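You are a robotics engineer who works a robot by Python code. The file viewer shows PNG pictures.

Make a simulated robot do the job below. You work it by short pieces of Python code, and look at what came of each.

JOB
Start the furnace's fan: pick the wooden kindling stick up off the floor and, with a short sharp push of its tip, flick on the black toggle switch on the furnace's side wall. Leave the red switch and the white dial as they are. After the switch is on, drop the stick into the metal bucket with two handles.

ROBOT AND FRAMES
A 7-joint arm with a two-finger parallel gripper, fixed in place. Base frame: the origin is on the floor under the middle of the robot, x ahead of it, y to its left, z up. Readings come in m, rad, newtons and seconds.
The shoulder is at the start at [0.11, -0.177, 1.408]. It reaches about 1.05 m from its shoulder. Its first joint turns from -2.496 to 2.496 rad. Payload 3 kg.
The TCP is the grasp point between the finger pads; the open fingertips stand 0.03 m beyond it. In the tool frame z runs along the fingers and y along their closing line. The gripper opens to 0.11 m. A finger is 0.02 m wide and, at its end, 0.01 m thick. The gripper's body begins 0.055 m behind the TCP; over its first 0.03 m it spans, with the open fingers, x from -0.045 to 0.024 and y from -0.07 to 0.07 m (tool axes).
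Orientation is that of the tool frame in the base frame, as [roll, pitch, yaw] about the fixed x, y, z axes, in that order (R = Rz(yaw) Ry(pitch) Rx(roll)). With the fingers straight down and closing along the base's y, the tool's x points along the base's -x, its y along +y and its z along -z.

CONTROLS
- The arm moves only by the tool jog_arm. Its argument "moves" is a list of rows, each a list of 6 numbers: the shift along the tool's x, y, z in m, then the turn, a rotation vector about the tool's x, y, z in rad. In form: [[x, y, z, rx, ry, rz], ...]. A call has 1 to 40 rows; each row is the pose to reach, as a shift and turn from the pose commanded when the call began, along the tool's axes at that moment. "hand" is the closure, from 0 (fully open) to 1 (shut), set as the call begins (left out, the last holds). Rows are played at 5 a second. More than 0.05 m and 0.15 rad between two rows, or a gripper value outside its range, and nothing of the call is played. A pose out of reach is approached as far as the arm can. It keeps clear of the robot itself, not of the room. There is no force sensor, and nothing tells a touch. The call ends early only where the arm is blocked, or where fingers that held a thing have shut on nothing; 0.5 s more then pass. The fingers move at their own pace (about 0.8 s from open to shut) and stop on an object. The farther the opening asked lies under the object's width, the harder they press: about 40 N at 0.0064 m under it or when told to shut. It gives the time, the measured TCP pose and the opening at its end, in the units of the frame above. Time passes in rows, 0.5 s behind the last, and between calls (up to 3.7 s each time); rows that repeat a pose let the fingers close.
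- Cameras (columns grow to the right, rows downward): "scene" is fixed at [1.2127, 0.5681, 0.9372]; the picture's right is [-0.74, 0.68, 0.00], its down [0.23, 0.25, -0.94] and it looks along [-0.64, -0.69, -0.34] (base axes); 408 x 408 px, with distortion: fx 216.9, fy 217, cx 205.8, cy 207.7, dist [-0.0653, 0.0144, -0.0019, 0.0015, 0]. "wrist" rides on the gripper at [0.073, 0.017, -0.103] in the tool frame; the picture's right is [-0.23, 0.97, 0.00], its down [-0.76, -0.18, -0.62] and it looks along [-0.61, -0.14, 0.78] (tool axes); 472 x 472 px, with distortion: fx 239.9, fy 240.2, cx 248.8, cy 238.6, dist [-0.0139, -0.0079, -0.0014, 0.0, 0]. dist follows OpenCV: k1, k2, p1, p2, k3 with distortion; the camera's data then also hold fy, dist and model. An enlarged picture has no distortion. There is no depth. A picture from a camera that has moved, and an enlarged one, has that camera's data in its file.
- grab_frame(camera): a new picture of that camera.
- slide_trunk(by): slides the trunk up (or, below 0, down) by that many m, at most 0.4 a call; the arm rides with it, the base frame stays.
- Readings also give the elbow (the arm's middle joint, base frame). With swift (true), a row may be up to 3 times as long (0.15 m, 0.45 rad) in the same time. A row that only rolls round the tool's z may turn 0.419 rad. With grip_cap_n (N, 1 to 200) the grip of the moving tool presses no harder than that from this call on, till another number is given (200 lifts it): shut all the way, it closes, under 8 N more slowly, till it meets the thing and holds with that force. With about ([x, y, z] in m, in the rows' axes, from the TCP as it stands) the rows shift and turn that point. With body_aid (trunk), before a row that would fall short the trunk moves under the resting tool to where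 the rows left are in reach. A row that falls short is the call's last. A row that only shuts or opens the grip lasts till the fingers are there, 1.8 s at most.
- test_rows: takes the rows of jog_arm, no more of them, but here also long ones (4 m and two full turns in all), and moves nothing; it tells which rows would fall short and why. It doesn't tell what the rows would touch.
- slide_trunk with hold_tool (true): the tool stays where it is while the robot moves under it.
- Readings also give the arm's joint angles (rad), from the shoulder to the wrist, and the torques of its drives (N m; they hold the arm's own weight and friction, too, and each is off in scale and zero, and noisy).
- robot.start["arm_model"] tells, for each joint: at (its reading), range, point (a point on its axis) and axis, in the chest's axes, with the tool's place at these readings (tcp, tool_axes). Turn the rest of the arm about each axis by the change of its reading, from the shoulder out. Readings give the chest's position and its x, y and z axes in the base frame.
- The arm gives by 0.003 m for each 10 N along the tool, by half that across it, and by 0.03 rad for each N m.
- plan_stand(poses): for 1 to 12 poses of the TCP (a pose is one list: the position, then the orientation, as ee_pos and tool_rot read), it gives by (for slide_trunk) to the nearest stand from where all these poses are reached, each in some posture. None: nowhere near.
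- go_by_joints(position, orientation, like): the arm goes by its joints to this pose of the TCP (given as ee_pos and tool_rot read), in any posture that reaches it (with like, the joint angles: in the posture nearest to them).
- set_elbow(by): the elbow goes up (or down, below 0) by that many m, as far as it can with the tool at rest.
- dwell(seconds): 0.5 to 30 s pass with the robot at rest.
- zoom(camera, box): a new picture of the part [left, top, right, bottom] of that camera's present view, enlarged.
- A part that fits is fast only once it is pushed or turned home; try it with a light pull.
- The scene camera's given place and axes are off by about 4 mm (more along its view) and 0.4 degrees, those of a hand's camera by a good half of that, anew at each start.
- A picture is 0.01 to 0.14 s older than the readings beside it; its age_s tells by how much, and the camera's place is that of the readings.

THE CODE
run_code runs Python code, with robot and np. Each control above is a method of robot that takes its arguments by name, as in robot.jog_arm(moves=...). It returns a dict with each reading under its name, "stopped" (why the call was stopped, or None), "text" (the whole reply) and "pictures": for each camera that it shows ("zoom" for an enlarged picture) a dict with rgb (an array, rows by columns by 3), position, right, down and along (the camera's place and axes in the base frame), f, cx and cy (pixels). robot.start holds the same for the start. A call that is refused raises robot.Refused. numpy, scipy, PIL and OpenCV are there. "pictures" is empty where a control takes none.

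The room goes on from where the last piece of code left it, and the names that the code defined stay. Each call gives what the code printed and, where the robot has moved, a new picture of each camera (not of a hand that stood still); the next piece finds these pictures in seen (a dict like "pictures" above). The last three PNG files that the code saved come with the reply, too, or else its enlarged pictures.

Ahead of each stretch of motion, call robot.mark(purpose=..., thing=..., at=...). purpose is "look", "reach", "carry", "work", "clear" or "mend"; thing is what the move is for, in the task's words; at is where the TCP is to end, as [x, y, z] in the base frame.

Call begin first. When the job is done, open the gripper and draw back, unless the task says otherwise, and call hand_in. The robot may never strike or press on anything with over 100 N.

Request:
begin()

```text
The code runs in /workdir/runs/start0.
time_s: 0.0
ee_pos: [0.7605, -0.0462, 1.1365]
tool_rot: [3.141, -0.002, 3.141]
gripper_width: 0.1099
joint angles: [0.279, 0.581, -0.316, 0.093, 0.113, -0.691, 0.401]
joint torques: [0.17, 25.67, 1.14, 4.25, 0.13, 0.06, 0.12]
elbow: [0.5601, -0.1283, 1.3327]
trunk travel left (down, up): [-0.715, 0.175]
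chest position: [0.0033, -0.0016, 1.3233]
chest axes: [[1.0, 0.0, -0.0024], [0.0, 1.0, 0.0012], [0.0024, -0.0012, 1.0]]
at 0 s; pictures: scene, wrist
```

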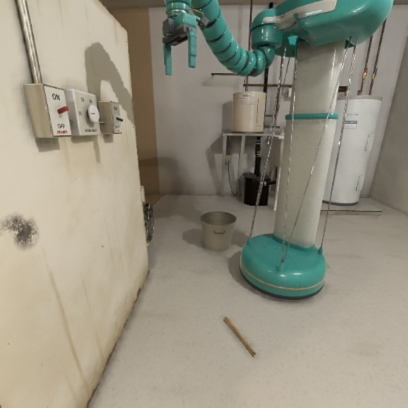

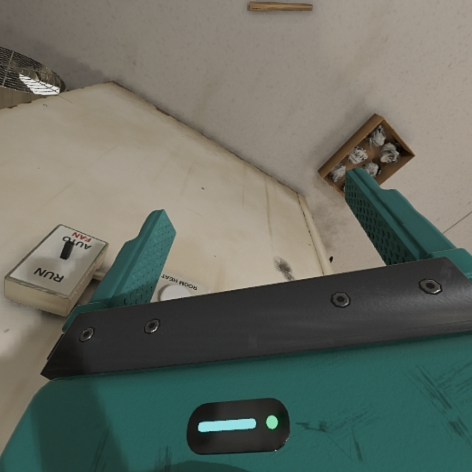

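```python
import json
from PIL import Image
s=robot.start
for k,v in s.items():
    if k!='pictures': print(k, v)
for c,p in s['pictures'].items():
    print(c,{k:v for k,v in p.items() if k!='rgb'})
z1=robot.zoom(camera='scene',box=[15,65,135,185])
z2=robot.zoom(camera='scene',box=[200,298,280,378])
z3=robot.zoom(camera='scene',box=[178,190,258,270])
for z in (z1,z2,z3):
    p=z['pictures']['zoom']; print({k:v for k,v in p.items() if k!='rgb'},p['rgb'].shape)
```

```text
stopped None
text time_s: 0.0
ee_pos: [0.7605, -0.0462, 1.1365]
tool_rot: [3.141, -0.002, 3.141]
gripper_width: 0.1099
joint angles: [0.279, 0.581, -0.316, 0.093, 0.113, -0.691, 0.401]
joint torques: [0.17, 25.67, 1.14, 4.25, 0.13, 0.06, 0.12]
elbow: [0.5601, -0.1283, 1.3327]
trunk travel left (down, up): [-0.715, 0.175]
chest position: [0.0033, -0.0016, 1.3233]
chest axes: [[1.0, 0.0, -0.0024], [0.0, 1.0, 0.0012], [0.0024, -0.0012, 1.0]]
time_s 0.0
ee_pos [0.7605, -0.0462, 1.1365]
tool_rot [3.141, -0.002, 3.141]
gripper_width 0.1099
joint angles [0.279, 0.581, -0.316, 0.093, 0.113, -0.691, 0.401]
joint torques [0.17, 25.67, 1.14, 4.25, 0.13, 0.06, 0.12]
elbow [0.5601, -0.1283, 1.3327]
trunk travel left (down, up) [-0.715, 0.175]
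chest position [0.0033, -0.0016, 1.3233]
chest axes [[1.0, 0.0, -0.0024], [0.0, 1.0, 0.0012], [0.0024, -0.0012, 1.0]]
arm_model {'at': [0.27925, 0.58032, -0.31625, 0.09198, 0.11414, -0.69098, 0.40177], 'range': [[-2.46091, 2.46091], [-0.41888, 0.64577], [-0.62832, 0.62832], [-0.29671, 0.64577], [-2.86234, 2.86234], [-0.68068, 0.68068], [-3.00197, 3.00197]], 'point': [[0.1066, -0.1756, 0.0856], [0.1988, -0.2021, -0.0796], [0.3247, -0.2171, -0.0578], [0.5567, -0.1257, 0.0129], [0.6092, -0.1034, 0.0444], [0.7541, -0.0419, 0.0108], [0.7543, -0.042, -0.0492]], 'axis': [[0.0024, -0.0012, -1.0], [-0.827, -2.8838, 0.0013], [0.3305, -0.0957, -1.9702], [1.3499, -3.7432, 0.4082], [0.8052, 0.3431, 0.4836], [1.1725, -2.7614, 0.007], [0.0034, -0.0011, -1.0]], 'slides': [False, False, False, False, False, False, False], 'tcp': [0.7547, -0.0421, -0.1842], 'tool_axes': [[-1.0, 0.0003, -0.0034], [0.0003, 1.0, -0.0011], [0.0034, -0.0011, -1.0]]}
scene {'position': array([1.2127, 0.5681, 0.9372]), 'right': array([-0.7373,  0.6756,  0.    ]), 'down': array([ 0.2294,  0.2503, -0.9406]), 'along': array([-0.6354, -0.6935, -0.3395]), 'f': 216.9, 'cx': 205.8, 'cy': 207.7, 'fy': 217.0, 'dist': array([-0.0653,  0.0144, -0.0019,  0.0015,  0.    ]), 'model': 'radial', 'age_s': 0.02}
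wrist {'position': array([ 0.688 , -0.0271,  1.2377]), 'right': array([ 2.270e-01,  9.739e-01, -4.000e-04]), 'down': array([ 0.7621, -0.1774,  0.6228]), 'along': array([ 0.6064, -0.1416, -0.7824]), 'f': 239.9, 'cx': 248.8, 'cy': 238.6, 'fy': 240.2, 'dist': array([-0.0139, -0.0079, -0.0014,  0.    ,  0.    ]), 'model': 'radial', 'age_s': 0.031}
{'position': array([1.2127, 0.5681, 0.9372]), 'right': array([-0.7373,  0.6756,  0.    ]), 'down': array([ 0.2294,  0.2503, -0.9406]), 'along': array([-0.6354, -0.6935, -0.3395]), 'f': 667.2, 'cx': 627.6, 'cy': 472.2, 'age_s': 0.02} (408, 408, 3)
{'position': array([1.2127, 0.5681, 0.9372]), 'right': array([-0.7373,  0.6756,  0.    ]), 'down': array([ 0.2294,  0.2503, -0.9406]), 'along': array([-0.6354, -0.6935, -0.3395]), 'f': 1015.7, 'cx': 37.3, 'cy': -428.7, 'age_s': 0.02} (408, 408, 3)
{'position': array([1.2127, 0.5681, 0.9372]), 'right': array([-0.7373,  0.6756,  0.    ]), 'down': array([ 0.2294,  0.2503, -0.9406]), 'along': array([-0.6354, -0.6935, -0.3395]), 'f': 1096.7, 'cx': 141.7, 'cy': 89.5, 'age_s': 0.02} (408, 408, 3)
at 0 s; pictures: 002_zoom.png, 003_zoom.png, 004_zoom.png
```

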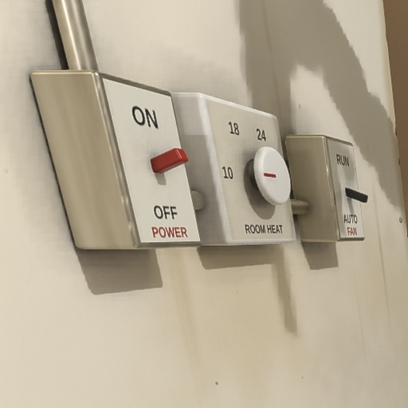

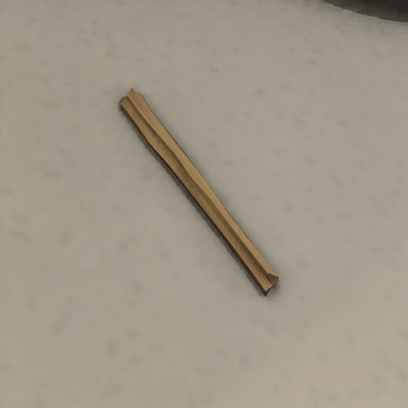

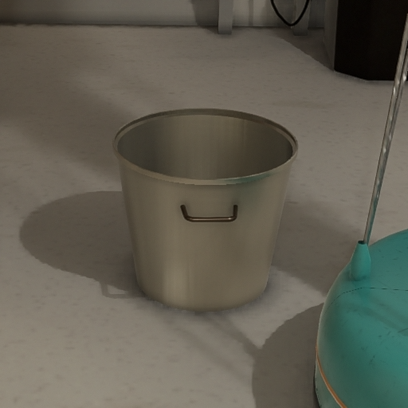

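```python
import cv2
from scipy.spatial.transform import Rotation as Rot
np.set_printoptions(precision=4,suppress=True)
def ray(p,u,v):
    f=p['f']; fy=p.get('fy',f)
    if 'dist' in p and p['dist'] is not None:
        K=np.array([[f,0,p['cx']],[0,fy,p['cy']],[0,0,1]])
        x,y=cv2.undistortPoints(np.array([[[u,v]]],float),K,np.array(p['dist'],float))[0,0]
    else:
        x,y=(u-p['cx'])/f,(v-p['cy'])/fy
    d=np.array(p['right'])*x+np.array(p['down'])*y+np.array(p['along'])
    return np.array(p['position'],float),d/np.linalg.norm(d)
def proj(p,X):
    d=np.array(X,float)-np.array(p['position'])
    x,y,z=d@np.array(p['right']),d@np.array(p['down']),d@np.array(p['along'])
    f=p['f']; fy=p.get('fy',f)
    if 'dist' in p:
        K=np.array([[f,0,p['cx']],[0,fy,p['cy']],[0,0,1]])
        return cv2.projectPoints(np.array([[x,y,z]]),np.zeros(3),np.zeros(3),K,np.array(p['dist'],float))[0][0,0]
    return np.array([p['cx']+f*x/z,p['cy']+fy*y/z])
def onz(p,u,v,z=0):
    o,d=ray(p,u,v); return o+d*(z-o[2])/d[2]
def tri(rs):
    A=np.zeros((3,3));b=np.zeros(3)
    for o,d in rs:
        M=np.eye(3)-np.outer(d,d);A+=M;b+=M@o
    X=np.linalg.solve(A,b)
    return X,[np.linalg.norm(np.cross(X-o,d)) for o,d in rs]
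def Z(cam,box):
    return robot.zoom(camera=cam,box=box)['pictures']['zoom']
def save(p,name,k=2):
    im=Image.fromarray(p['rgb']); im=im.resize((im.width*k,im.height*k),Image.LANCZOS); im.save(name)
zs_sw=z1['pictures']['zoom']; zs_stick=z2['pictures']['zoom']; zs_b=z3['pictures']['zoom']
a=Z('scene',[92,94,140,142]); b=Z('wrist',[0,210,120,330]); c=Z('wrist',[235,0,325,90])
save(a,'a.png');save(b,'b.png');save(c,'c.png')
A0,B0,C0=a,b,c
```

```text
at 0 s; pictures: a.png, b.png, c.png
```

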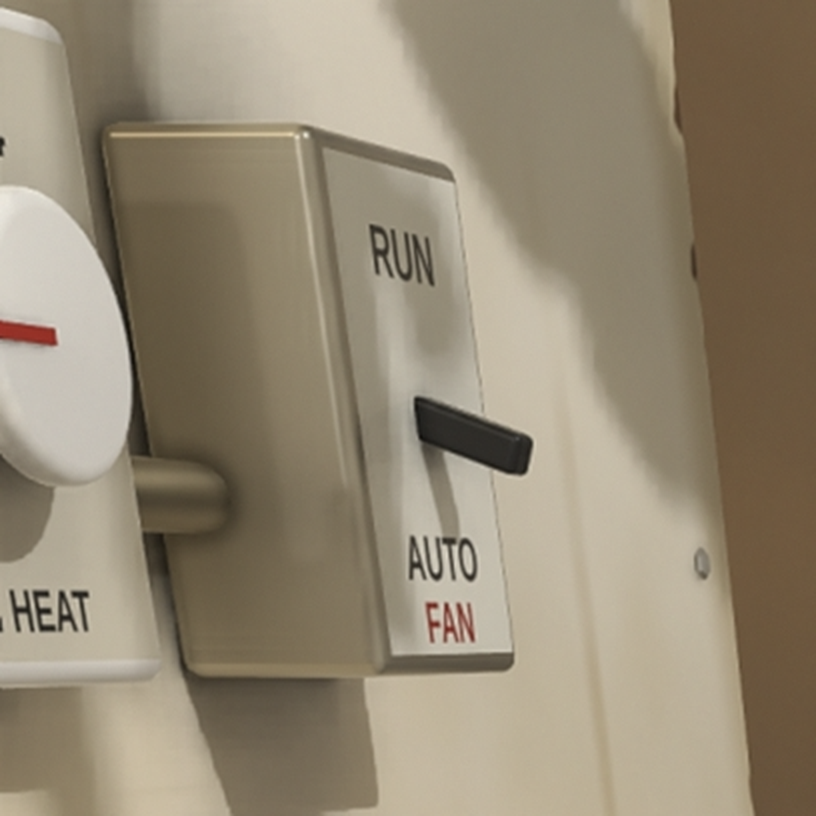

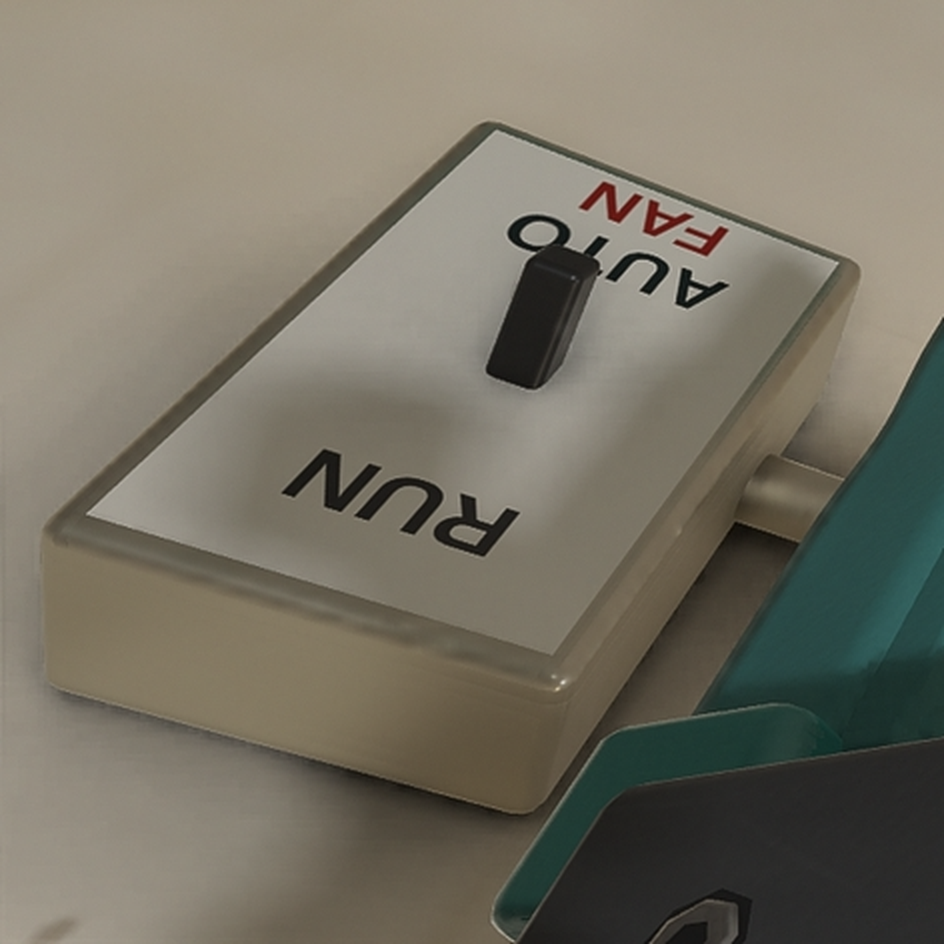

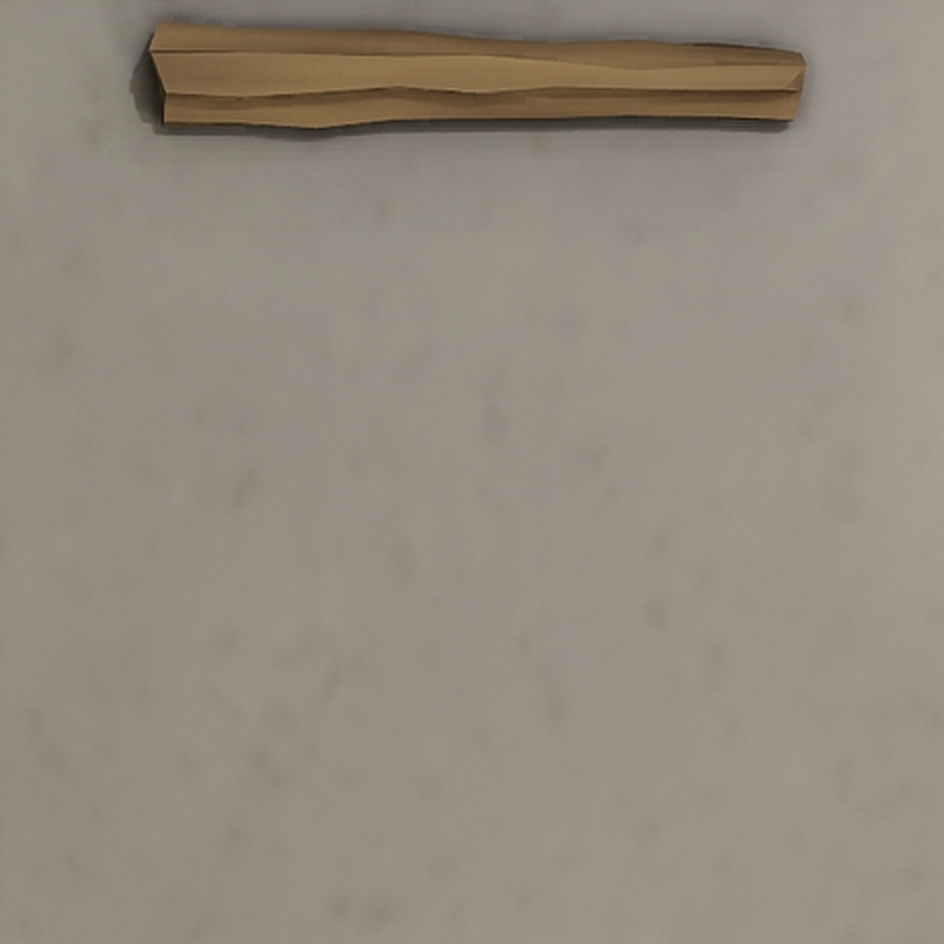

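```python
def h(u,v,k=2): return ((u+0.5)/k-0.5,(v+0.5)/k-0.5)
pts={'TL':((322,147),(553,655)),'TR':((453,181),(86,514)),'BR':((511,652),(497,130)),'BL':((391,656),(838,263)),'tip':((524,455),(563,262)),'rootTL':((416,397),(538,390))}
P={}
for k,(ua,ub) in pts.items():
    X,e=tri([ray(A0,*h(*ua)),ray(B0,*h(*ub))]);P[k]=X;print(k,X,e)
S0=s['pictures']['scene'];W0=s['pictures']['wrist']
print('stick scene',onz(zs_stick,128,98,0.01),onz(zs_stick,272,284,0.01))
print('stick wrist',onz(C0,*h(158,73),0.01),onz(C0,*h(800,87),0.01))
print(tri([ray(zs_stick,128,98),ray(C0,*h(158,73))]),tri([ray(zs_stick,272,284),ray(C0,*h(800,87))]))
print('furnace floor edge',onz(S0,148,272),onz(S0,88,406), onz(W0,112,82),onz(W0,303,194))
print('bucket base front',onz(zs_b,203,311),onz(zs_b,137,283),onz(zs_b,269,280))
for zz in (0.2,0.22,0.25,0.28): print(zz,onz(zs_b,113,146,zz),onz(zs_b,298,146,zz),onz(zs_b,205,109,zz),onz(zs_b,205,183,zz))
print('robot base',onz(S0,285,298),onz(S0,240,268,0.05),onz(S0,325,280,0.05))
print('box',onz(W0,365,155,0.05))
save(S0,'a.png',3);save(W0,'b.png',2)
```

```text
TL [ 0.8826 -0.318   1.0393] [np.float64(0.0006471681971383827), np.float64(0.00064716819713828)]
TR [ 0.8332 -0.3672  1.0397] [np.float64(0.0008292825094338007), np.float64(0.0008292825094338053)]
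BR [ 0.8334 -0.3678  0.93  ] [np.float64(0.0006943966845621029), np.float64(0.0006943966845620389)]
BL [ 0.8825 -0.3189  0.9297] [np.float64(0.0005051344314470655), np.float64(0.0005051344314470278)]
tip [ 0.8411 -0.3264  0.9758] [np.float64(0.0003339119861155323), np.float64(0.00033391198611566986)]
rootTL [ 0.8607 -0.3388  0.9885] [np.float64(0.00045622269948482536), np.float64(0.0004562226994846979)]
stick scene [0.5601 0.0039 0.01  ] [0.6145 0.2325 0.01  ]
stick wrist [0.5616 0.0038 0.01  ] [0.6189 0.2331 0.01  ]
(array([0.5613, 0.0042, 0.0111]), [np.float64(0.0005841752889671959), np.float64(0.0005841752889672295)]) (array([0.6182, 0.2332, 0.0141]), [np.float64(0.0012680610497448669), np.float64(0.0012680610497449825)])
furnace floor edge [ 0.659  -0.6385  0.    ] [ 1.2276 -0.0572  0.    ] [ 0.6593 -0.6366  0.    ] [1.3994 0.1266 0.    ]
bucket base front [ 0.0971 -0.5031  0.    ] [ 0.1155 -0.6412  0.    ] [-0.0567 -0.4972  0.    ]
0.2 [ 0.0644 -0.7588  0.2   ] [-0.1719 -0.5422  0.2   ] [-0.1819 -0.7772  0.2   ] [ 0.0562 -0.5441  0.2   ]
0.22 [ 0.0956 -0.7228  0.22  ] [-0.1343 -0.5121  0.22  ] [-0.144  -0.7407  0.22  ] [ 0.0876 -0.5139  0.22  ]
0.25 [ 0.1423 -0.6688  0.25  ] [-0.078  -0.4669  0.25  ] [-0.0873 -0.6859  0.25  ] [ 0.1346 -0.4686  0.25  ]
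0.28 [ 0.189  -0.6148  0.28  ] [-0.0216 -0.4217  0.28  ] [-0.0305 -0.6312  0.28  ] [ 0.1817 -0.4234  0.28  ]
robot base [0.1833 0.1426 0.    ] [ 0.2002 -0.1914  0.05  ] [-0.0903  0.2634  0.05  ]
box [1.2232 0.4414 0.05  ]
at 0 s; pictures: a.png, b.png
```

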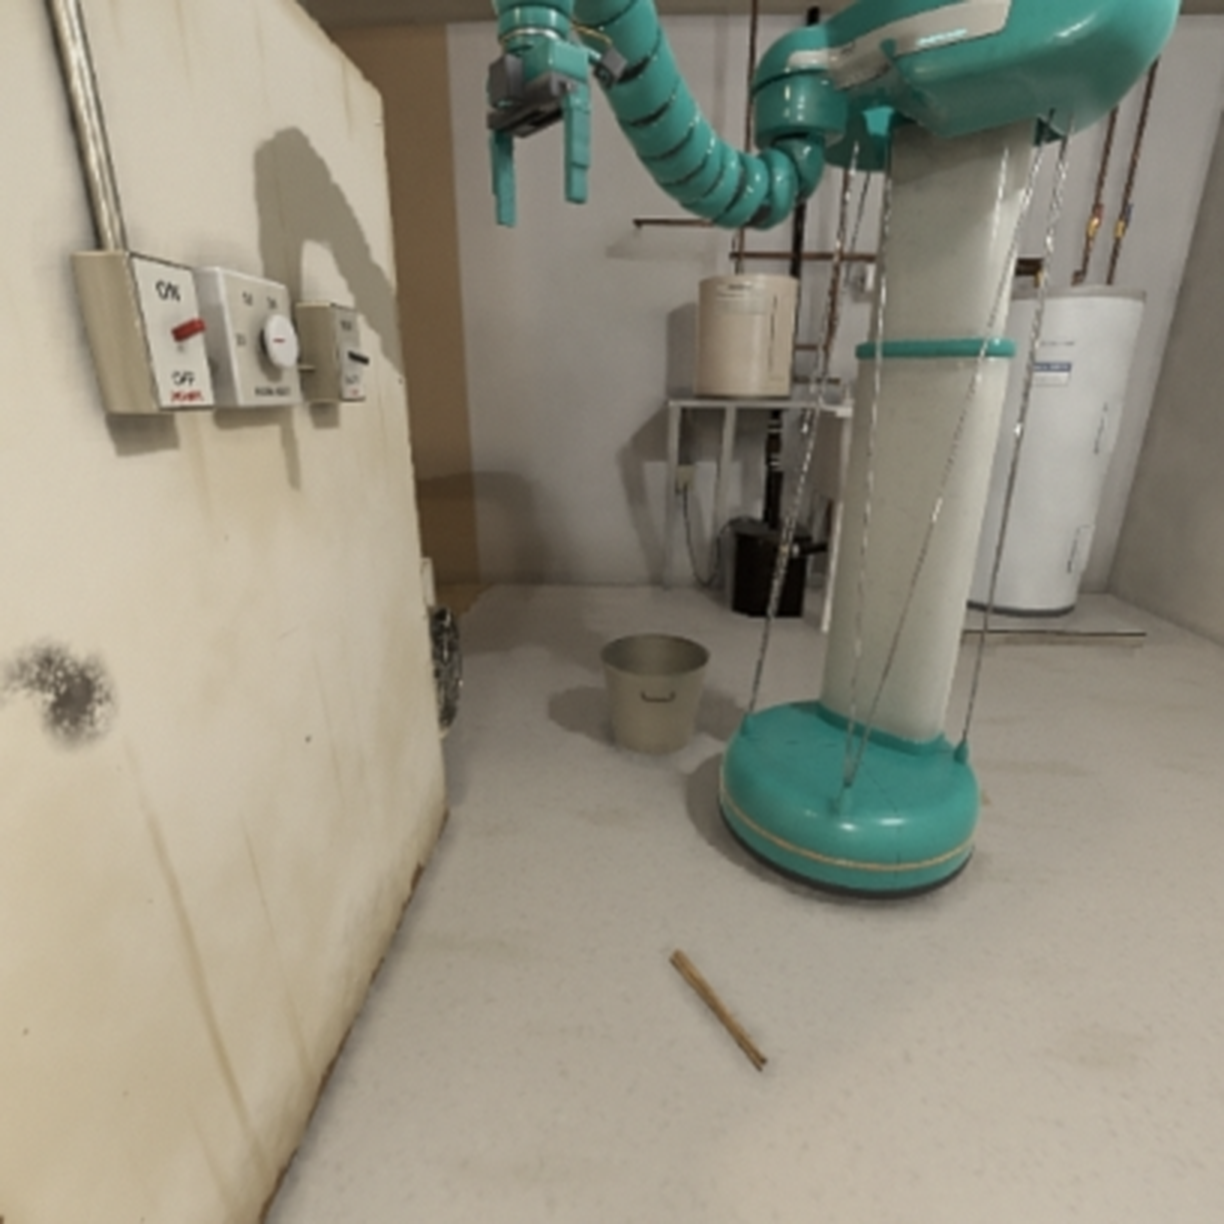

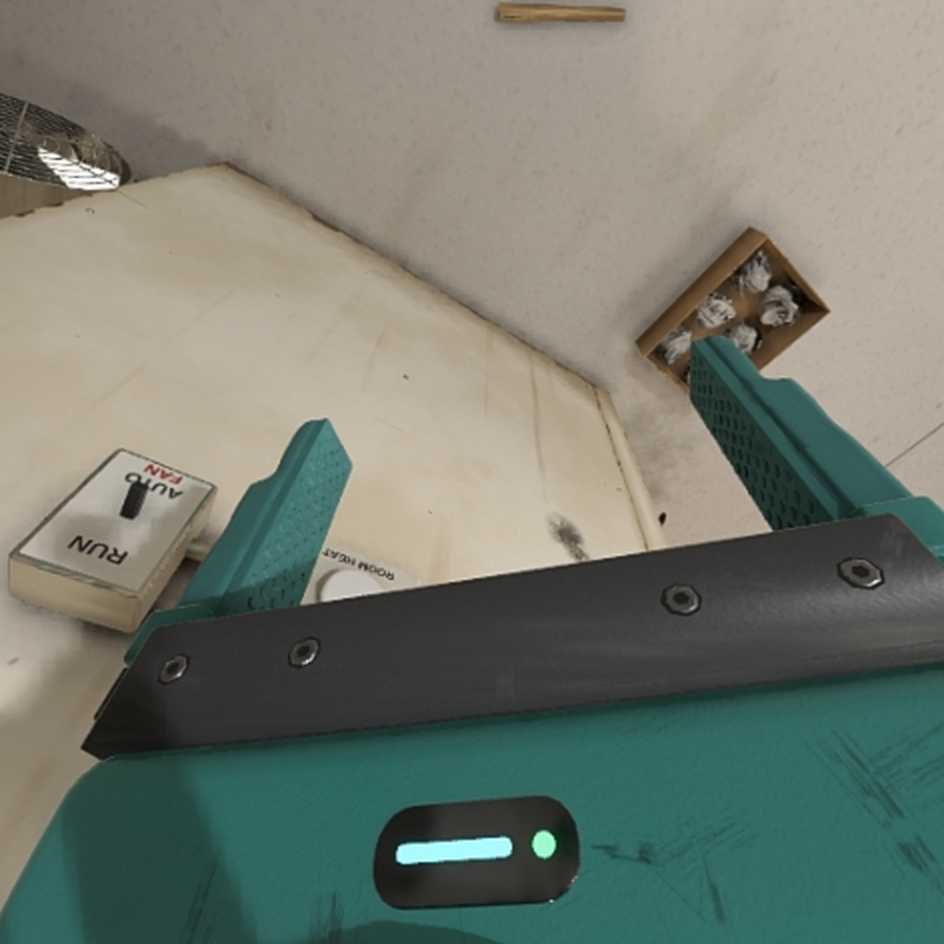

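```python
a=Z('scene',[216,310,246,340]); b=Z('scene',[236,334,266,364]); c=Z('wrist',[244,0,318,20])
save(a,'a.png');save(b,'b.png');save(c,'c.png',3)
SA,SB,SC=a,b,c
print(c['rgb'].shape)
E0=np.array([0.5613,0.0042,0.011]);E1=np.array([0.6175,0.233,0.011])
u=(E1-E0)/np.linalg.norm(E1-E0); hd=np.arctan2(u[1],u[0]); print(np.degrees(hd),np.linalg.norm(E1-E0))
def Rtool(head,tilt):
    # -x of tool along heading; z tilted from straight down toward the heading by tilt
    f=np.array([np.cos(head),np.sin(head),0]); up=np.array([0,0,1.])
    z=f*np.sin(tilt)-up*np.cos(tilt); x=-(f*np.cos(tilt)+up*np.sin(tilt)); y=np.cross(z,x)
    return np.column_stack([x,y,z])
def pose(p,R): return [float(v) for v in list(p)+list(Rot.from_matrix(R).as_euler('xyz'))]
rad=np.radians
for t in (0,20,30,35):
    g=pose(E0+u*0.075+[0,0,0.022],Rtool(hd,rad(t)))
    f=pose([0.735,-0.22,0.93],Rtool(rad(-45),rad(t+15)))
    d=pose([0.03,-0.55,0.36],Rtool(rad(-100),rad(-20)))
    print(t)
    for nm,ps in (('g',[g]),('f',[f]),('d',[d]),('gf',[g,f]),('fd',[f,d]),('gfd',[g,f,d])):
        r=robot.plan_stand(poses=ps); print('  ',nm,r['text'])
```

```text
(472, 472, 3)
76.19968593573977 0.23560110356278047
0
   g by: -0.7
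   f by: 0.0
   d by: -0.4
   gf by: None
   fd by: -0.3
   gfd by: None
20
   g by: -0.6
   f by: 0.0
   d by: -0.4
   gf by: None
   fd by: -0.4
   gfd by: None
30
   g by: -0.6
   f by: 0.0
   d by: -0.4
   gf by: None
   fd by: -0.4
   gfd by: None
35
   g by: -0.6
   f by: 0.0
   d by: -0.4
   gf by: None
   fd by: -0.4
   gfd by: None
at 0 s; pictures: scene, wrist, a.png, b.png, c.png
```

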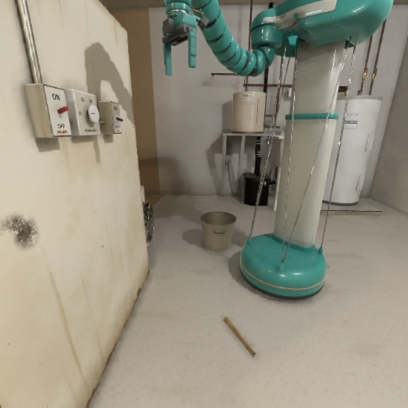

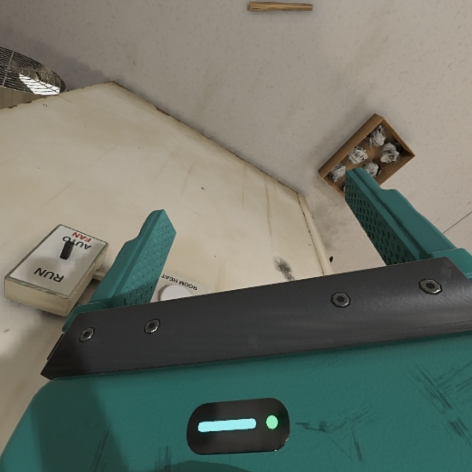

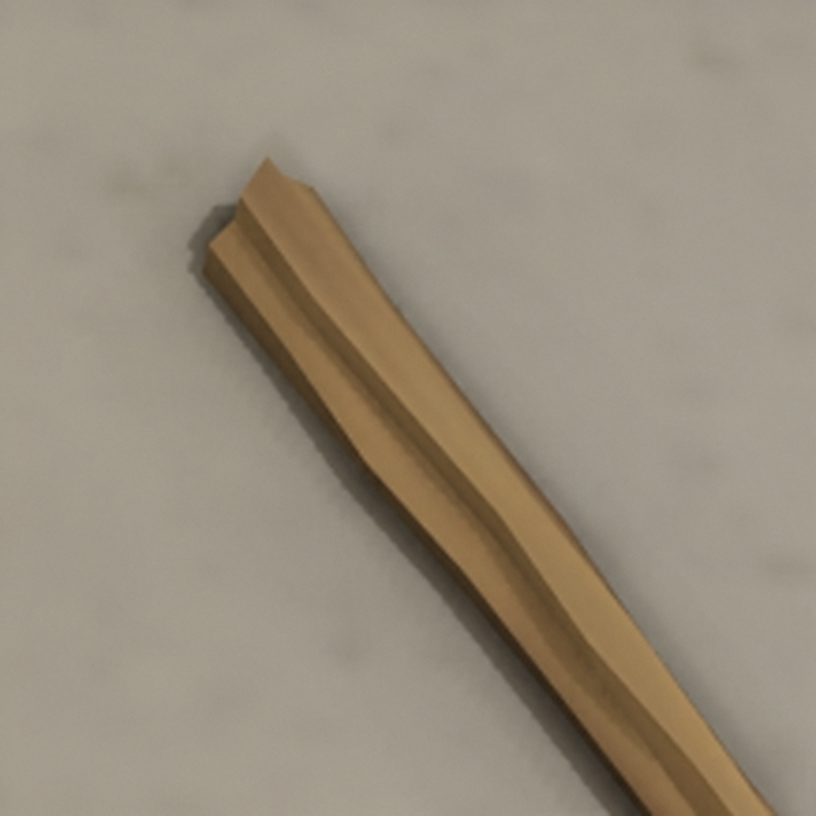

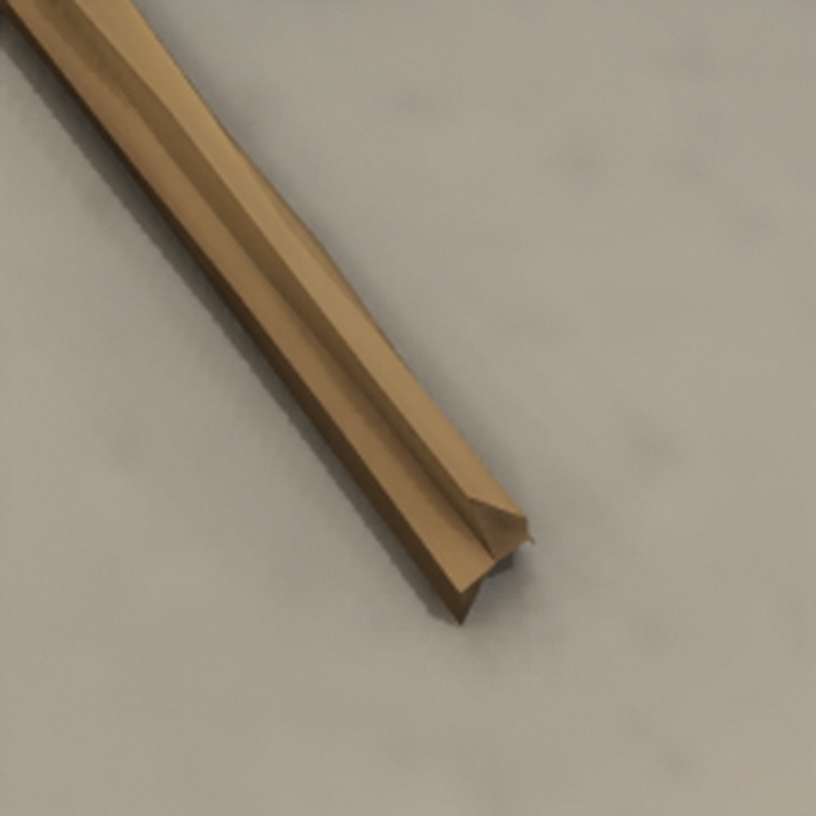

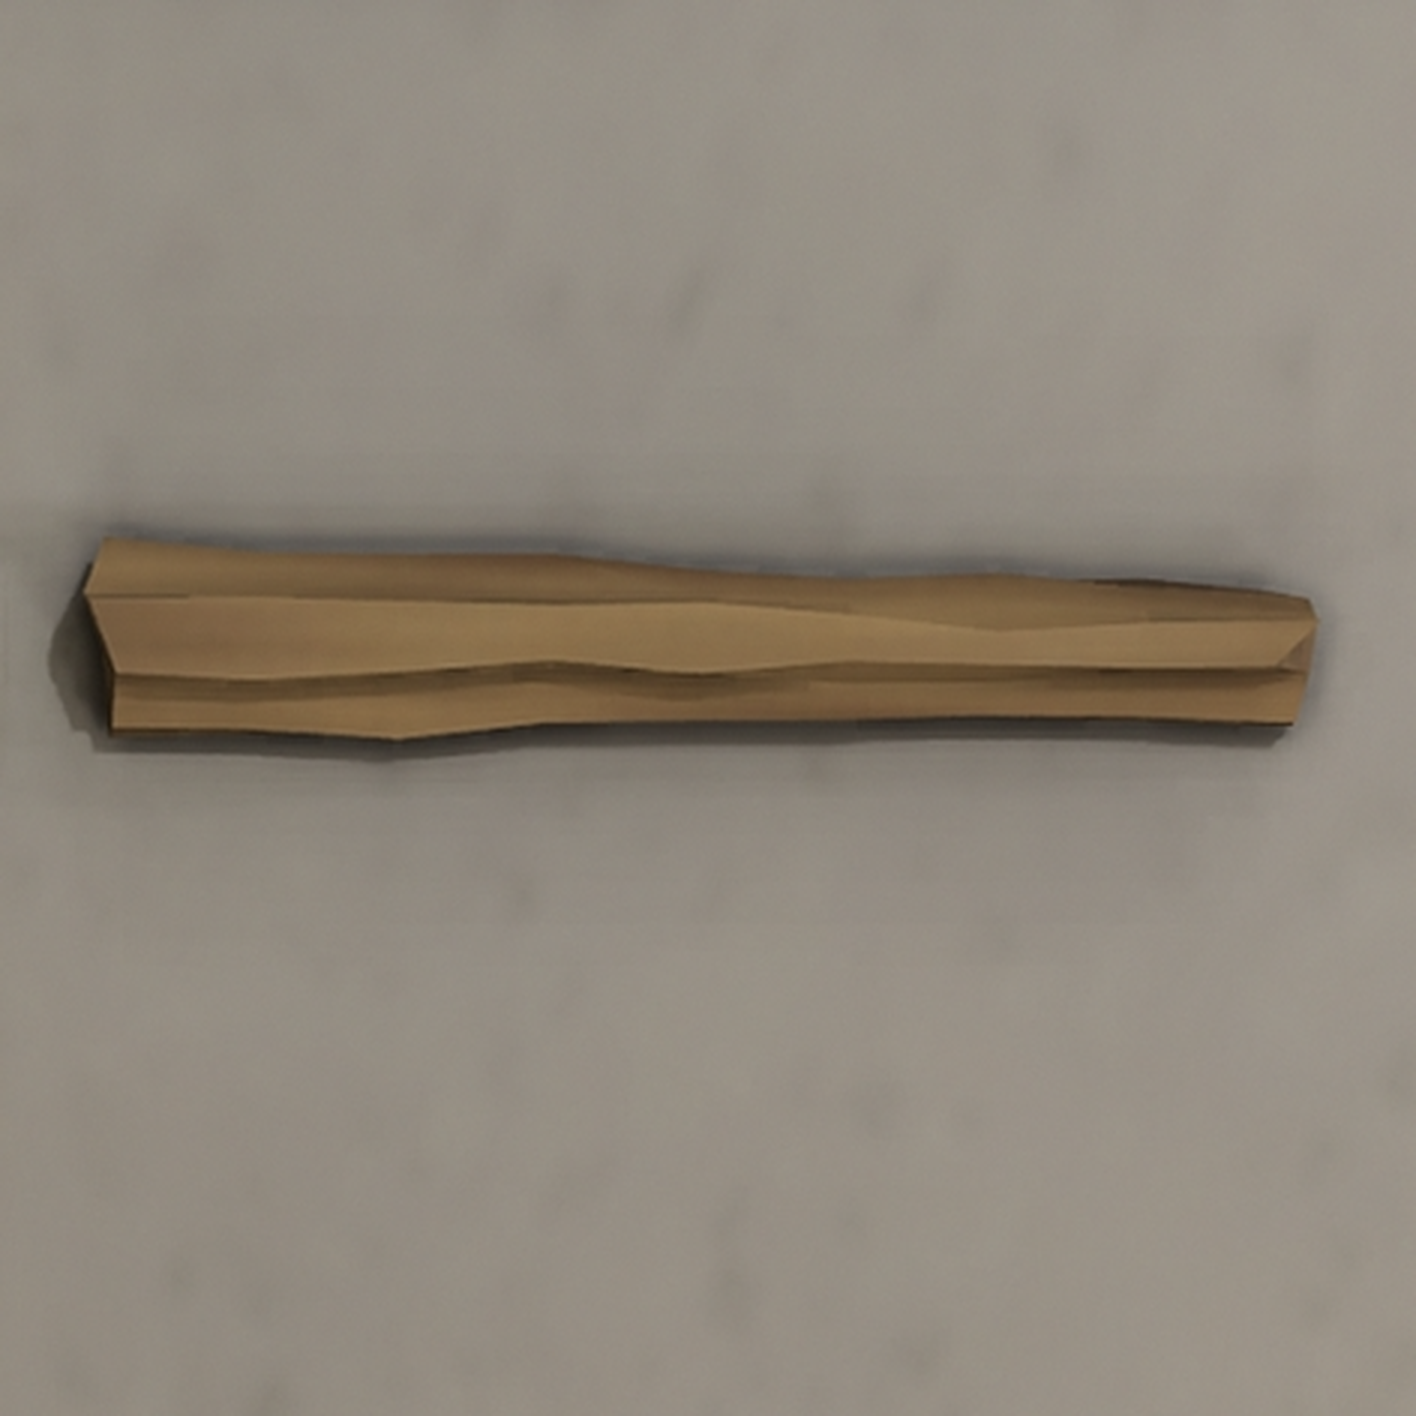

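```python
for nm,cam,ua,uc in [('thick top far',SA,(268,158),(88,595)),('thick top near',SA,(240,200),(116,673)),('thick side',SA,(211,245),(113,727)),('thick back',SA,(313,188),(106,540)),
  ('thin side top',SB,(461,593),(1294,722)),('thin top near',SB,(470,497),(1276,667)),('thin top far',SB,(526,518),(1316,620))]:
    X,e=tri([ray(cam,*h(*ua)),ray(SC,*h(*uc,3))]);print(nm,X,np.round(e,4))
am=s['arm_model']; Q0=np.array(am['at']);RNG=np.array(am['range']);PT=np.array(am['point']);AX=np.array(am['axis'])
CH0=np.array(s['chest position']);CA0=np.array(s['chest axes']).T
def fk(q,dz=0,allp=False):
    R=np.eye(3);t=np.zeros(3);ps=[]
    for i in range(7):
        ps.append(R@PT[i]+t)
        Ri=Rot.from_rotvec(AX[i]*(q[i]-Q0[i])).as_matrix()
        t=t+R@(PT[i]-Ri@PT[i]);R=R@Ri
    p=R@np.array(am['tcp'])+t; Rt=R@np.array(am['tool_axes']).T
    c=CH0+[0,0,dz]
    if allp: return np.array([CA0@x+c for x in ps+[p]])
    return CA0@p+c,CA0@Rt
from scipy.optimize import least_squares
def ik(p,R,dz,q0,w=0.01):
    q0=np.clip(q0,RNG[:,0]+1e-4,RNG[:,1]-1e-4)
    def f(q):
        pp,RR=fk(q,dz)
        return np.r_[pp-p,0.3*Rot.from_matrix(RR@R.T).as_rotvec(),w*(q-q0)*np.linalg.norm(AX,axis=1)]
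    r=least_squares(f,q0,bounds=(RNG[:,0],RNG[:,1]))
    return r.x,np.linalg.norm(r.fun[:6])
print(fk(Q0))
rng=np.random.default_rng(0)
for t in (20,30):
  for dz in (-0.6,-0.66,-0.7):
    print(t,dz)
    for k in range(5):
        q0=Q0 if k==0 else rng.uniform(RNG[:,0],RNG[:,1])*0.6
        q,e=ik(E0+u*0.08+[0,0,0.022],Rtool(hd,rad(t)),dz,q0,0.002)
        if e<0.003: print('   ',q,round(e,4),fk(q,dz,True)[3])
```

```text
thick top far [0.5556 0.0033 0.0211] [0.0015 0.0015]
thick top near [0.5673 0.0063 0.0208] [0.0016 0.0016]
thick side [0.5737 0.0043 0.012 ] [0.0018 0.0018]
thick back [0.5479 0.0088 0.0119] [0.0017 0.0017]
thin side top [0.6259 0.2315 0.011 ] [0.0017 0.0017]
thin top near [0.6178 0.2264 0.0215] [0.0018 0.0018]
thin top far [0.6128 0.2347 0.0202] [0.0018 0.0018]
(array([ 0.7576, -0.0435,  1.1372]), array([[-1.    ,  0.0003,  0.001 ],
       [ 0.0003,  1.    ,  0.0001],
       [-0.001 ,  0.0001, -1.    ]]))
20 -0.6
    [ 0.0984  0.2121 -0.252   0.1075 -0.0997 -0.3269 -1.0929] 0.0 [ 0.4559 -0.0664  0.3812]
    [-0.0774  0.2583 -0.135   0.0464  0.157  -0.2721 -1.1759] 0.0001 [ 0.485  -0.0592  0.4004]
    [-0.4469  0.2437 -0.0559 -0.0989 -2.0836  0.0648  1.2939] 0.0002 [0.4291 0.0299 0.3823]
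    [ 0.1194  0.1977 -0.2663  0.1294 -0.1338 -0.3462 -1.1035] 0.0 [ 0.4455 -0.0658  0.3742]
    [-0.5599  0.2106  0.0134 -0.0439 -2.2095  0.1108  1.4873] 0.0002 [0.4002 0.0204 0.3544]
20 -0.66
    [ 0.2996  0.2619 -0.4061  0.0048 -0.3297 -0.2737 -0.8342] 0.0 [ 0.4916 -0.0789  0.3936]
    [-0.399   0.3323 -0.1094 -0.1879 -1.5748  0.04    0.8285] 0.0001 [0.4786 0.0606 0.4079]
    [-0.6052  0.1473  0.2436  0.326   0.7068 -0.5134 -0.8284] 0.0 [ 0.3965 -0.1006  0.2783]
    [ 0.411   0.1093 -0.4896  0.2051 -0.5874 -0.4358 -1.1977] 0.0 [ 0.4016 -0.0497  0.3387]
    [ 0.4451  0.1196 -0.4992  0.1724 -0.6045 -0.4138 -1.1369] 0.0 [ 0.4124 -0.0599  0.3464]
20 -0.7
    [ 0.3745  0.2923 -0.4784 -0.0349 -0.3847 -0.2643 -0.6916] 0.0 [ 0.5011 -0.0837  0.3946]
    [ 0.0272  0.3712 -0.2308 -0.1085  0.1718 -0.1747 -1.0982] 0.0 [ 0.5451 -0.0544  0.4175]
    [-0.2537  0.3815  0.0306 -0.1611  0.8058 -0.1601 -1.8493] 0.0 [ 0.5535 -0.0575  0.4169]
    [-0.4295  0.1414  0.1307  0.4123  0.5474 -0.6108 -0.7736] 0.0 [ 0.386  -0.1016  0.2159]
    [ 0.5525  0.0836 -0.4166  0.002   2.2354  0.1954  2.3517] 0.0001 [ 0.3945 -0.1055  0.2615]
30 -0.6
    [ 0.2105  0.1728 -0.2505  0.1432  0.0868 -0.3349 -1.349 ] 0.0001 [ 0.4344 -0.0997  0.3547]
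    [-0.4404  0.1803 -0.031   0.0084 -2.1292  0.1338  1.361 ] 0.0001 [ 0.3872 -0.0066  0.3328]
    [-0.011   0.2394 -0.0991  0.0423  0.4983 -0.2541 -1.5432] 0.0001 [ 0.4809 -0.1023  0.3813]
    [-0.2405  0.2489  0.0506  0.0164  0.8406 -0.2581 -1.7573] 0.0001 [ 0.4819 -0.0919  0.3866]
30 -0.66
    [ 0.4452  0.2237 -0.415   0.0223 -0.1787 -0.2565 -1.1217] 0.0001 [ 0.4803 -0.1216  0.37  ]
    [ 0.5287  0.0864 -0.3677 -0.0257  2.5374  0.1085  2.1034] 0.0001 [ 0.3897 -0.1176  0.2853]
    [-0.4485  0.1317  0.1867  0.3408  0.7747 -0.4873 -0.9383] 0.0 [ 0.3846 -0.1266  0.2588]
    [ 0.5518  0.1031 -0.3641 -0.0564  2.4538  0.0864  2.2059] 0.0001 [ 0.4032 -0.1332  0.2904]
    [-0.5268  0.1337  0.2412  0.3206  0.8672 -0.4667 -0.9428] 0.0001 [ 0.3903 -0.1286  0.2706]
30 -0.7
    [ 0.5152  0.2548 -0.487  -0.0225 -0.2616 -0.2377 -0.9544] 0.0001 [ 0.4936 -0.1271  0.3718]
    [-0.3333  0.3643 -0.1204 -0.2077 -1.2031  0.0923  0.4364] 0.0001 [0.505  0.0457 0.4016]
    [-1.0545  0.1329  0.5433  0.1183  1.5078 -0.4045 -1.3597] 0.0 [ 0.4006 -0.0846  0.3296]
    [-1.0666  0.1335  0.3076  0.0778 -1.7493  0.2519  1.6688] 0.0 [ 0.3474 -0.0118  0.2468]
at 0 s; pictures: none, as the robot has not moved
```

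```python
from scipy.spatial.transform import Slerp
TILT=rad(31)
Rg=Rtool(hd,TILT)
# fingertip-end centre sits so that its low corner is 3 mm off the floor
def grasp_tcp(E0,u,Rg,sdist=0.08,clear=0.003):
    c=E0+u*sdist; c=c.copy(); c[2]=clear+0.01*np.sin(TILT)
    return c-Rg[:,2]*0.03
G=grasp_tcp(E0,u,Rg);print(G)
last=None
def upd(r):
    global last; last=r; print(r['text']); return r
def cur():
    return np.array(last['ee_pos']),Rot.from_euler('xyz',last['tool_rot']).as_matrix()
def rows(poses,base=None):
    p0,R0=base if base is not None else cur()
    return [[float(v) for v in np.r_[R0.T@(p-p0),Rot.from_matrix(R0.T@R).as_rotvec()]] for p,R in poses]
def steps(rw):
    a=np.vstack([np.zeros(6),rw]); R=Rot.from_rotvec(a[:,3:])
    return np.linalg.norm(np.diff(a[:,:3],axis=0),axis=1).max(),(R[:-1].inv()*R[1:]).magnitude().max()
def bez(ctrl,t):
    c=[np.array(x,float) for x in ctrl]
    while len(c)>1: c=[(1-t)*a+t*b for a,b in zip(c[:-1],c[1:])]
    return c[0]
def ease(n,a=0.25):
    t=np.linspace(0,1,2001); v=np.minimum(1,np.minimum(t,1-t)/a); v=np.sin(v*np.pi/2); S=np.cumsum(v);S/=S[-1]
    return np.interp(np.arange(1,n+1)/n,t,S)
def path(ctrl,R0,R1,n,r0=0,r1=1):
    tt=np.linspace(0,1,300);pp=np.array([bez(ctrl,t) for t in tt]);L=np.r_[0,np.cumsum(np.linalg.norm(np.diff(pp,axis=0),axis=1))];L/=L[-1]
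    sl=Slerp([0,1],Rot.from_matrix([R0,R1]))
    return [(bez(ctrl,np.interp(e,L,tt)),sl(np.clip((e-r0)/(r1-r0),0,1)).as_matrix()) for e in ease(n)]
robot.mark(purpose='reach',thing='wooden kindling stick',at=[float(v) for v in G])
upd(robot.slide_trunk(by=-0.4)); upd(robot.slide_trunk(by=-0.24))
p0,R0=cur()
PRE=G+[0,0,0.075]
pl=path([p0,[0.6,0.04,0.32],PRE],R0,Rg,16)
rw=rows(pl);print(steps(rw));print(robot.test_rows(moves=rw+rows([(G,Rg)]))['text'])
```

```text
[0.5767 0.0669 0.0339]
time_s: 5.1
ee_pos: [0.7596, -0.0448, 0.7362]
tool_rot: [3.141, -0.003, 3.141]
gripper_width: 0.1099
joint angles: [0.272, 0.585, -0.311, 0.089, 0.12, -0.689, 0.4]
joint torques: [0.06, 24.83, 0.83, 3.85, 0.16, 0.06, 0.05]
elbow: [0.5604, -0.1276, 0.9375]
trunk travel left (down, up): [-0.315, 0.575]
chest position: [0.0027, -0.0024, 0.9207]
chest axes: [[1.0, 0.0, -0.0025], [0.0, 1.0, 0.0011], [0.0025, -0.0011, 1.0]]
time_s: 8.5
ee_pos: [0.7583, -0.0438, 0.4964]
tool_rot: [3.14, -0.005, -3.14]
gripper_width: 0.1099
joint angles: [0.272, 0.581, -0.311, 0.091, 0.117, -0.691, 0.4]
joint torques: [1.04, 27.23, 1.64, 2.56, 0.26, -0.08, -0.02]
elbow: [0.5598, -0.1263, 0.6955]
trunk travel left (down, up): [-0.075, 0.815]
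chest position: [0.0023, -0.0015, 0.6838]
chest axes: [[1.0, 0.0, -0.0024], [0.0, 1.0, 0.0011], [0.0024, -0.0011, 1.0]]
(np.float64(0.03436186756888713), np.float64(0.10844851719169883))
would fall short: row 5, 6, 7, 8, 9, 10, 11, 12, 13, 14, 15, 16, 17 (row 5: joint 3, 6 at its end (1 is at the shoulder); short by 0.033 m and 0.105 rad; another posture of the arm reaches the last pose; with body_aid the robot looks for a place from which the rows are in reach)
at 8 s; pictures: scene, wrist
```

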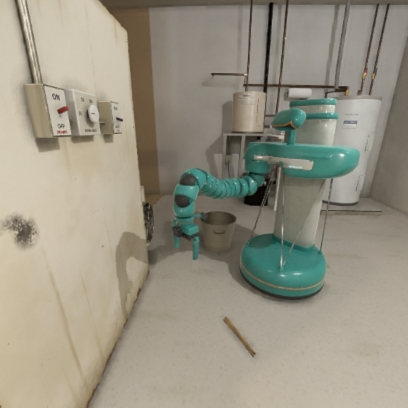

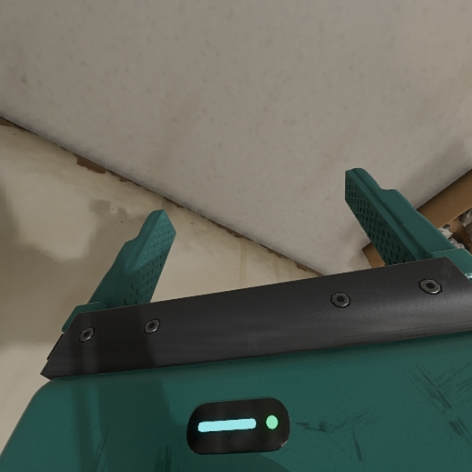

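```python
def dzn(): return last['chest position'][2]-CH0[2]
def jpath(p1,R1,n,q1=None,seed=None):
    p0,R0=cur(); q0=np.array(last['joint angles']); dz=dzn()
    if q1 is None:
        q1,e=ik(p1,R1,dz,q0 if seed is None else seed,0.003); print('ik',q1,e)
    pa,Ra=fk(q0,dz);pb,Rb=fk(q1,dz)
    ra=Rot.from_matrix(R0@Ra.T).as_rotvec(); rb=Rot.from_matrix(R1@Rb.T).as_rotvec()
    out=[]
    for e in ease(n):
        p,R=fk(q0+(q1-q0)*e,dz)
        out.append((p+(1-e)*(p0-pa)+e*(p1-pb),Rot.from_rotvec((1-e)*ra+e*rb).as_matrix()@R))
    return out
for mid in ([0.70,0.01,0.28],[0.66,0.02,0.28],[0.64,0.04,0.24]):
    pl=path([p0,mid,PRE],R0,Rg,16)
    rw=rows(pl);print(mid,steps(rw));print(robot.test_rows(moves=rw+rows([(G,Rg)]))['text'])
pl=jpath(PRE,Rg,16);print(np.array([p for p,R in pl]))
rw=rows(pl);print(steps(rw));print(robot.test_rows(moves=rw+rows([(G,Rg)]))['text'])
```

```text
[0.7, 0.01, 0.28] (np.float64(0.03393789232375991), np.float64(0.10844851719169883))
would fall short: row 13, 14, 15, 16, 17 (row 13: the arm would meet the robot's body; short by 0.031 m and 0.105 rad; another posture of the arm reaches the last pose; with body_aid the robot looks for a place from which the rows are in reach)
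[0.66, 0.02, 0.28] (np.float64(0.03376452788382096), np.float64(0.10844851719169883))
would fall short: row 12, 13, 14, 15, 16, 17 (row 12: the arm would meet the robot's body; short by 0.015 m and 0.052 rad; another posture of the arm reaches the last pose; with body_aid the robot looks for a place from which the rows are in reach)
[0.64, 0.04, 0.24] (np.float64(0.033776882469874314), np.float64(0.10844851719169883))
would fall short: row 12, 13, 14, 15, 16, 17 (row 12: the arm would meet the robot's body; short by 0.014 m and 0.052 rad; another posture of the arm reaches the last pose; with body_aid the robot looks for a place from which the rows are in reach)
ik [ 0.5963  0.2615 -0.5211 -0.0455 -0.2773 -0.2252 -0.938 ] 0.00013162989419616603
[[ 0.7592 -0.0446  0.4874]
 [ 0.761  -0.0467  0.4619]
 [ 0.7613 -0.0492  0.4244]
 [ 0.7581 -0.0509  0.3815]
 [ 0.7512 -0.051   0.3392]
 [ 0.7409 -0.0492  0.2993]
 [ 0.7276 -0.045   0.2621]
 [ 0.7117 -0.0384  0.228 ]
 [ 0.6937 -0.0292  0.1976]
 [ 0.674  -0.0173  0.171 ]
 [ 0.6531 -0.0029  0.1488]
 [ 0.6315  0.0141  0.1311]
 [ 0.6103  0.0329  0.1187]
 [ 0.5924  0.0503  0.1119]
 [ 0.5807  0.0625  0.1094]
 [ 0.5767  0.0669  0.1089]]
(np.float64(0.04310510312984018), np.float64(0.12147304931927336))
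would fall short: row 16 (row 16: joint 3, 4 at its end (1 is at the shoulder); short by 0.004 m and 0.017 rad; another posture of the arm reaches the last pose; with body_aid the robot looks for a place from which the rows are in reach)
at 8 s; pictures: scene, wrist
```

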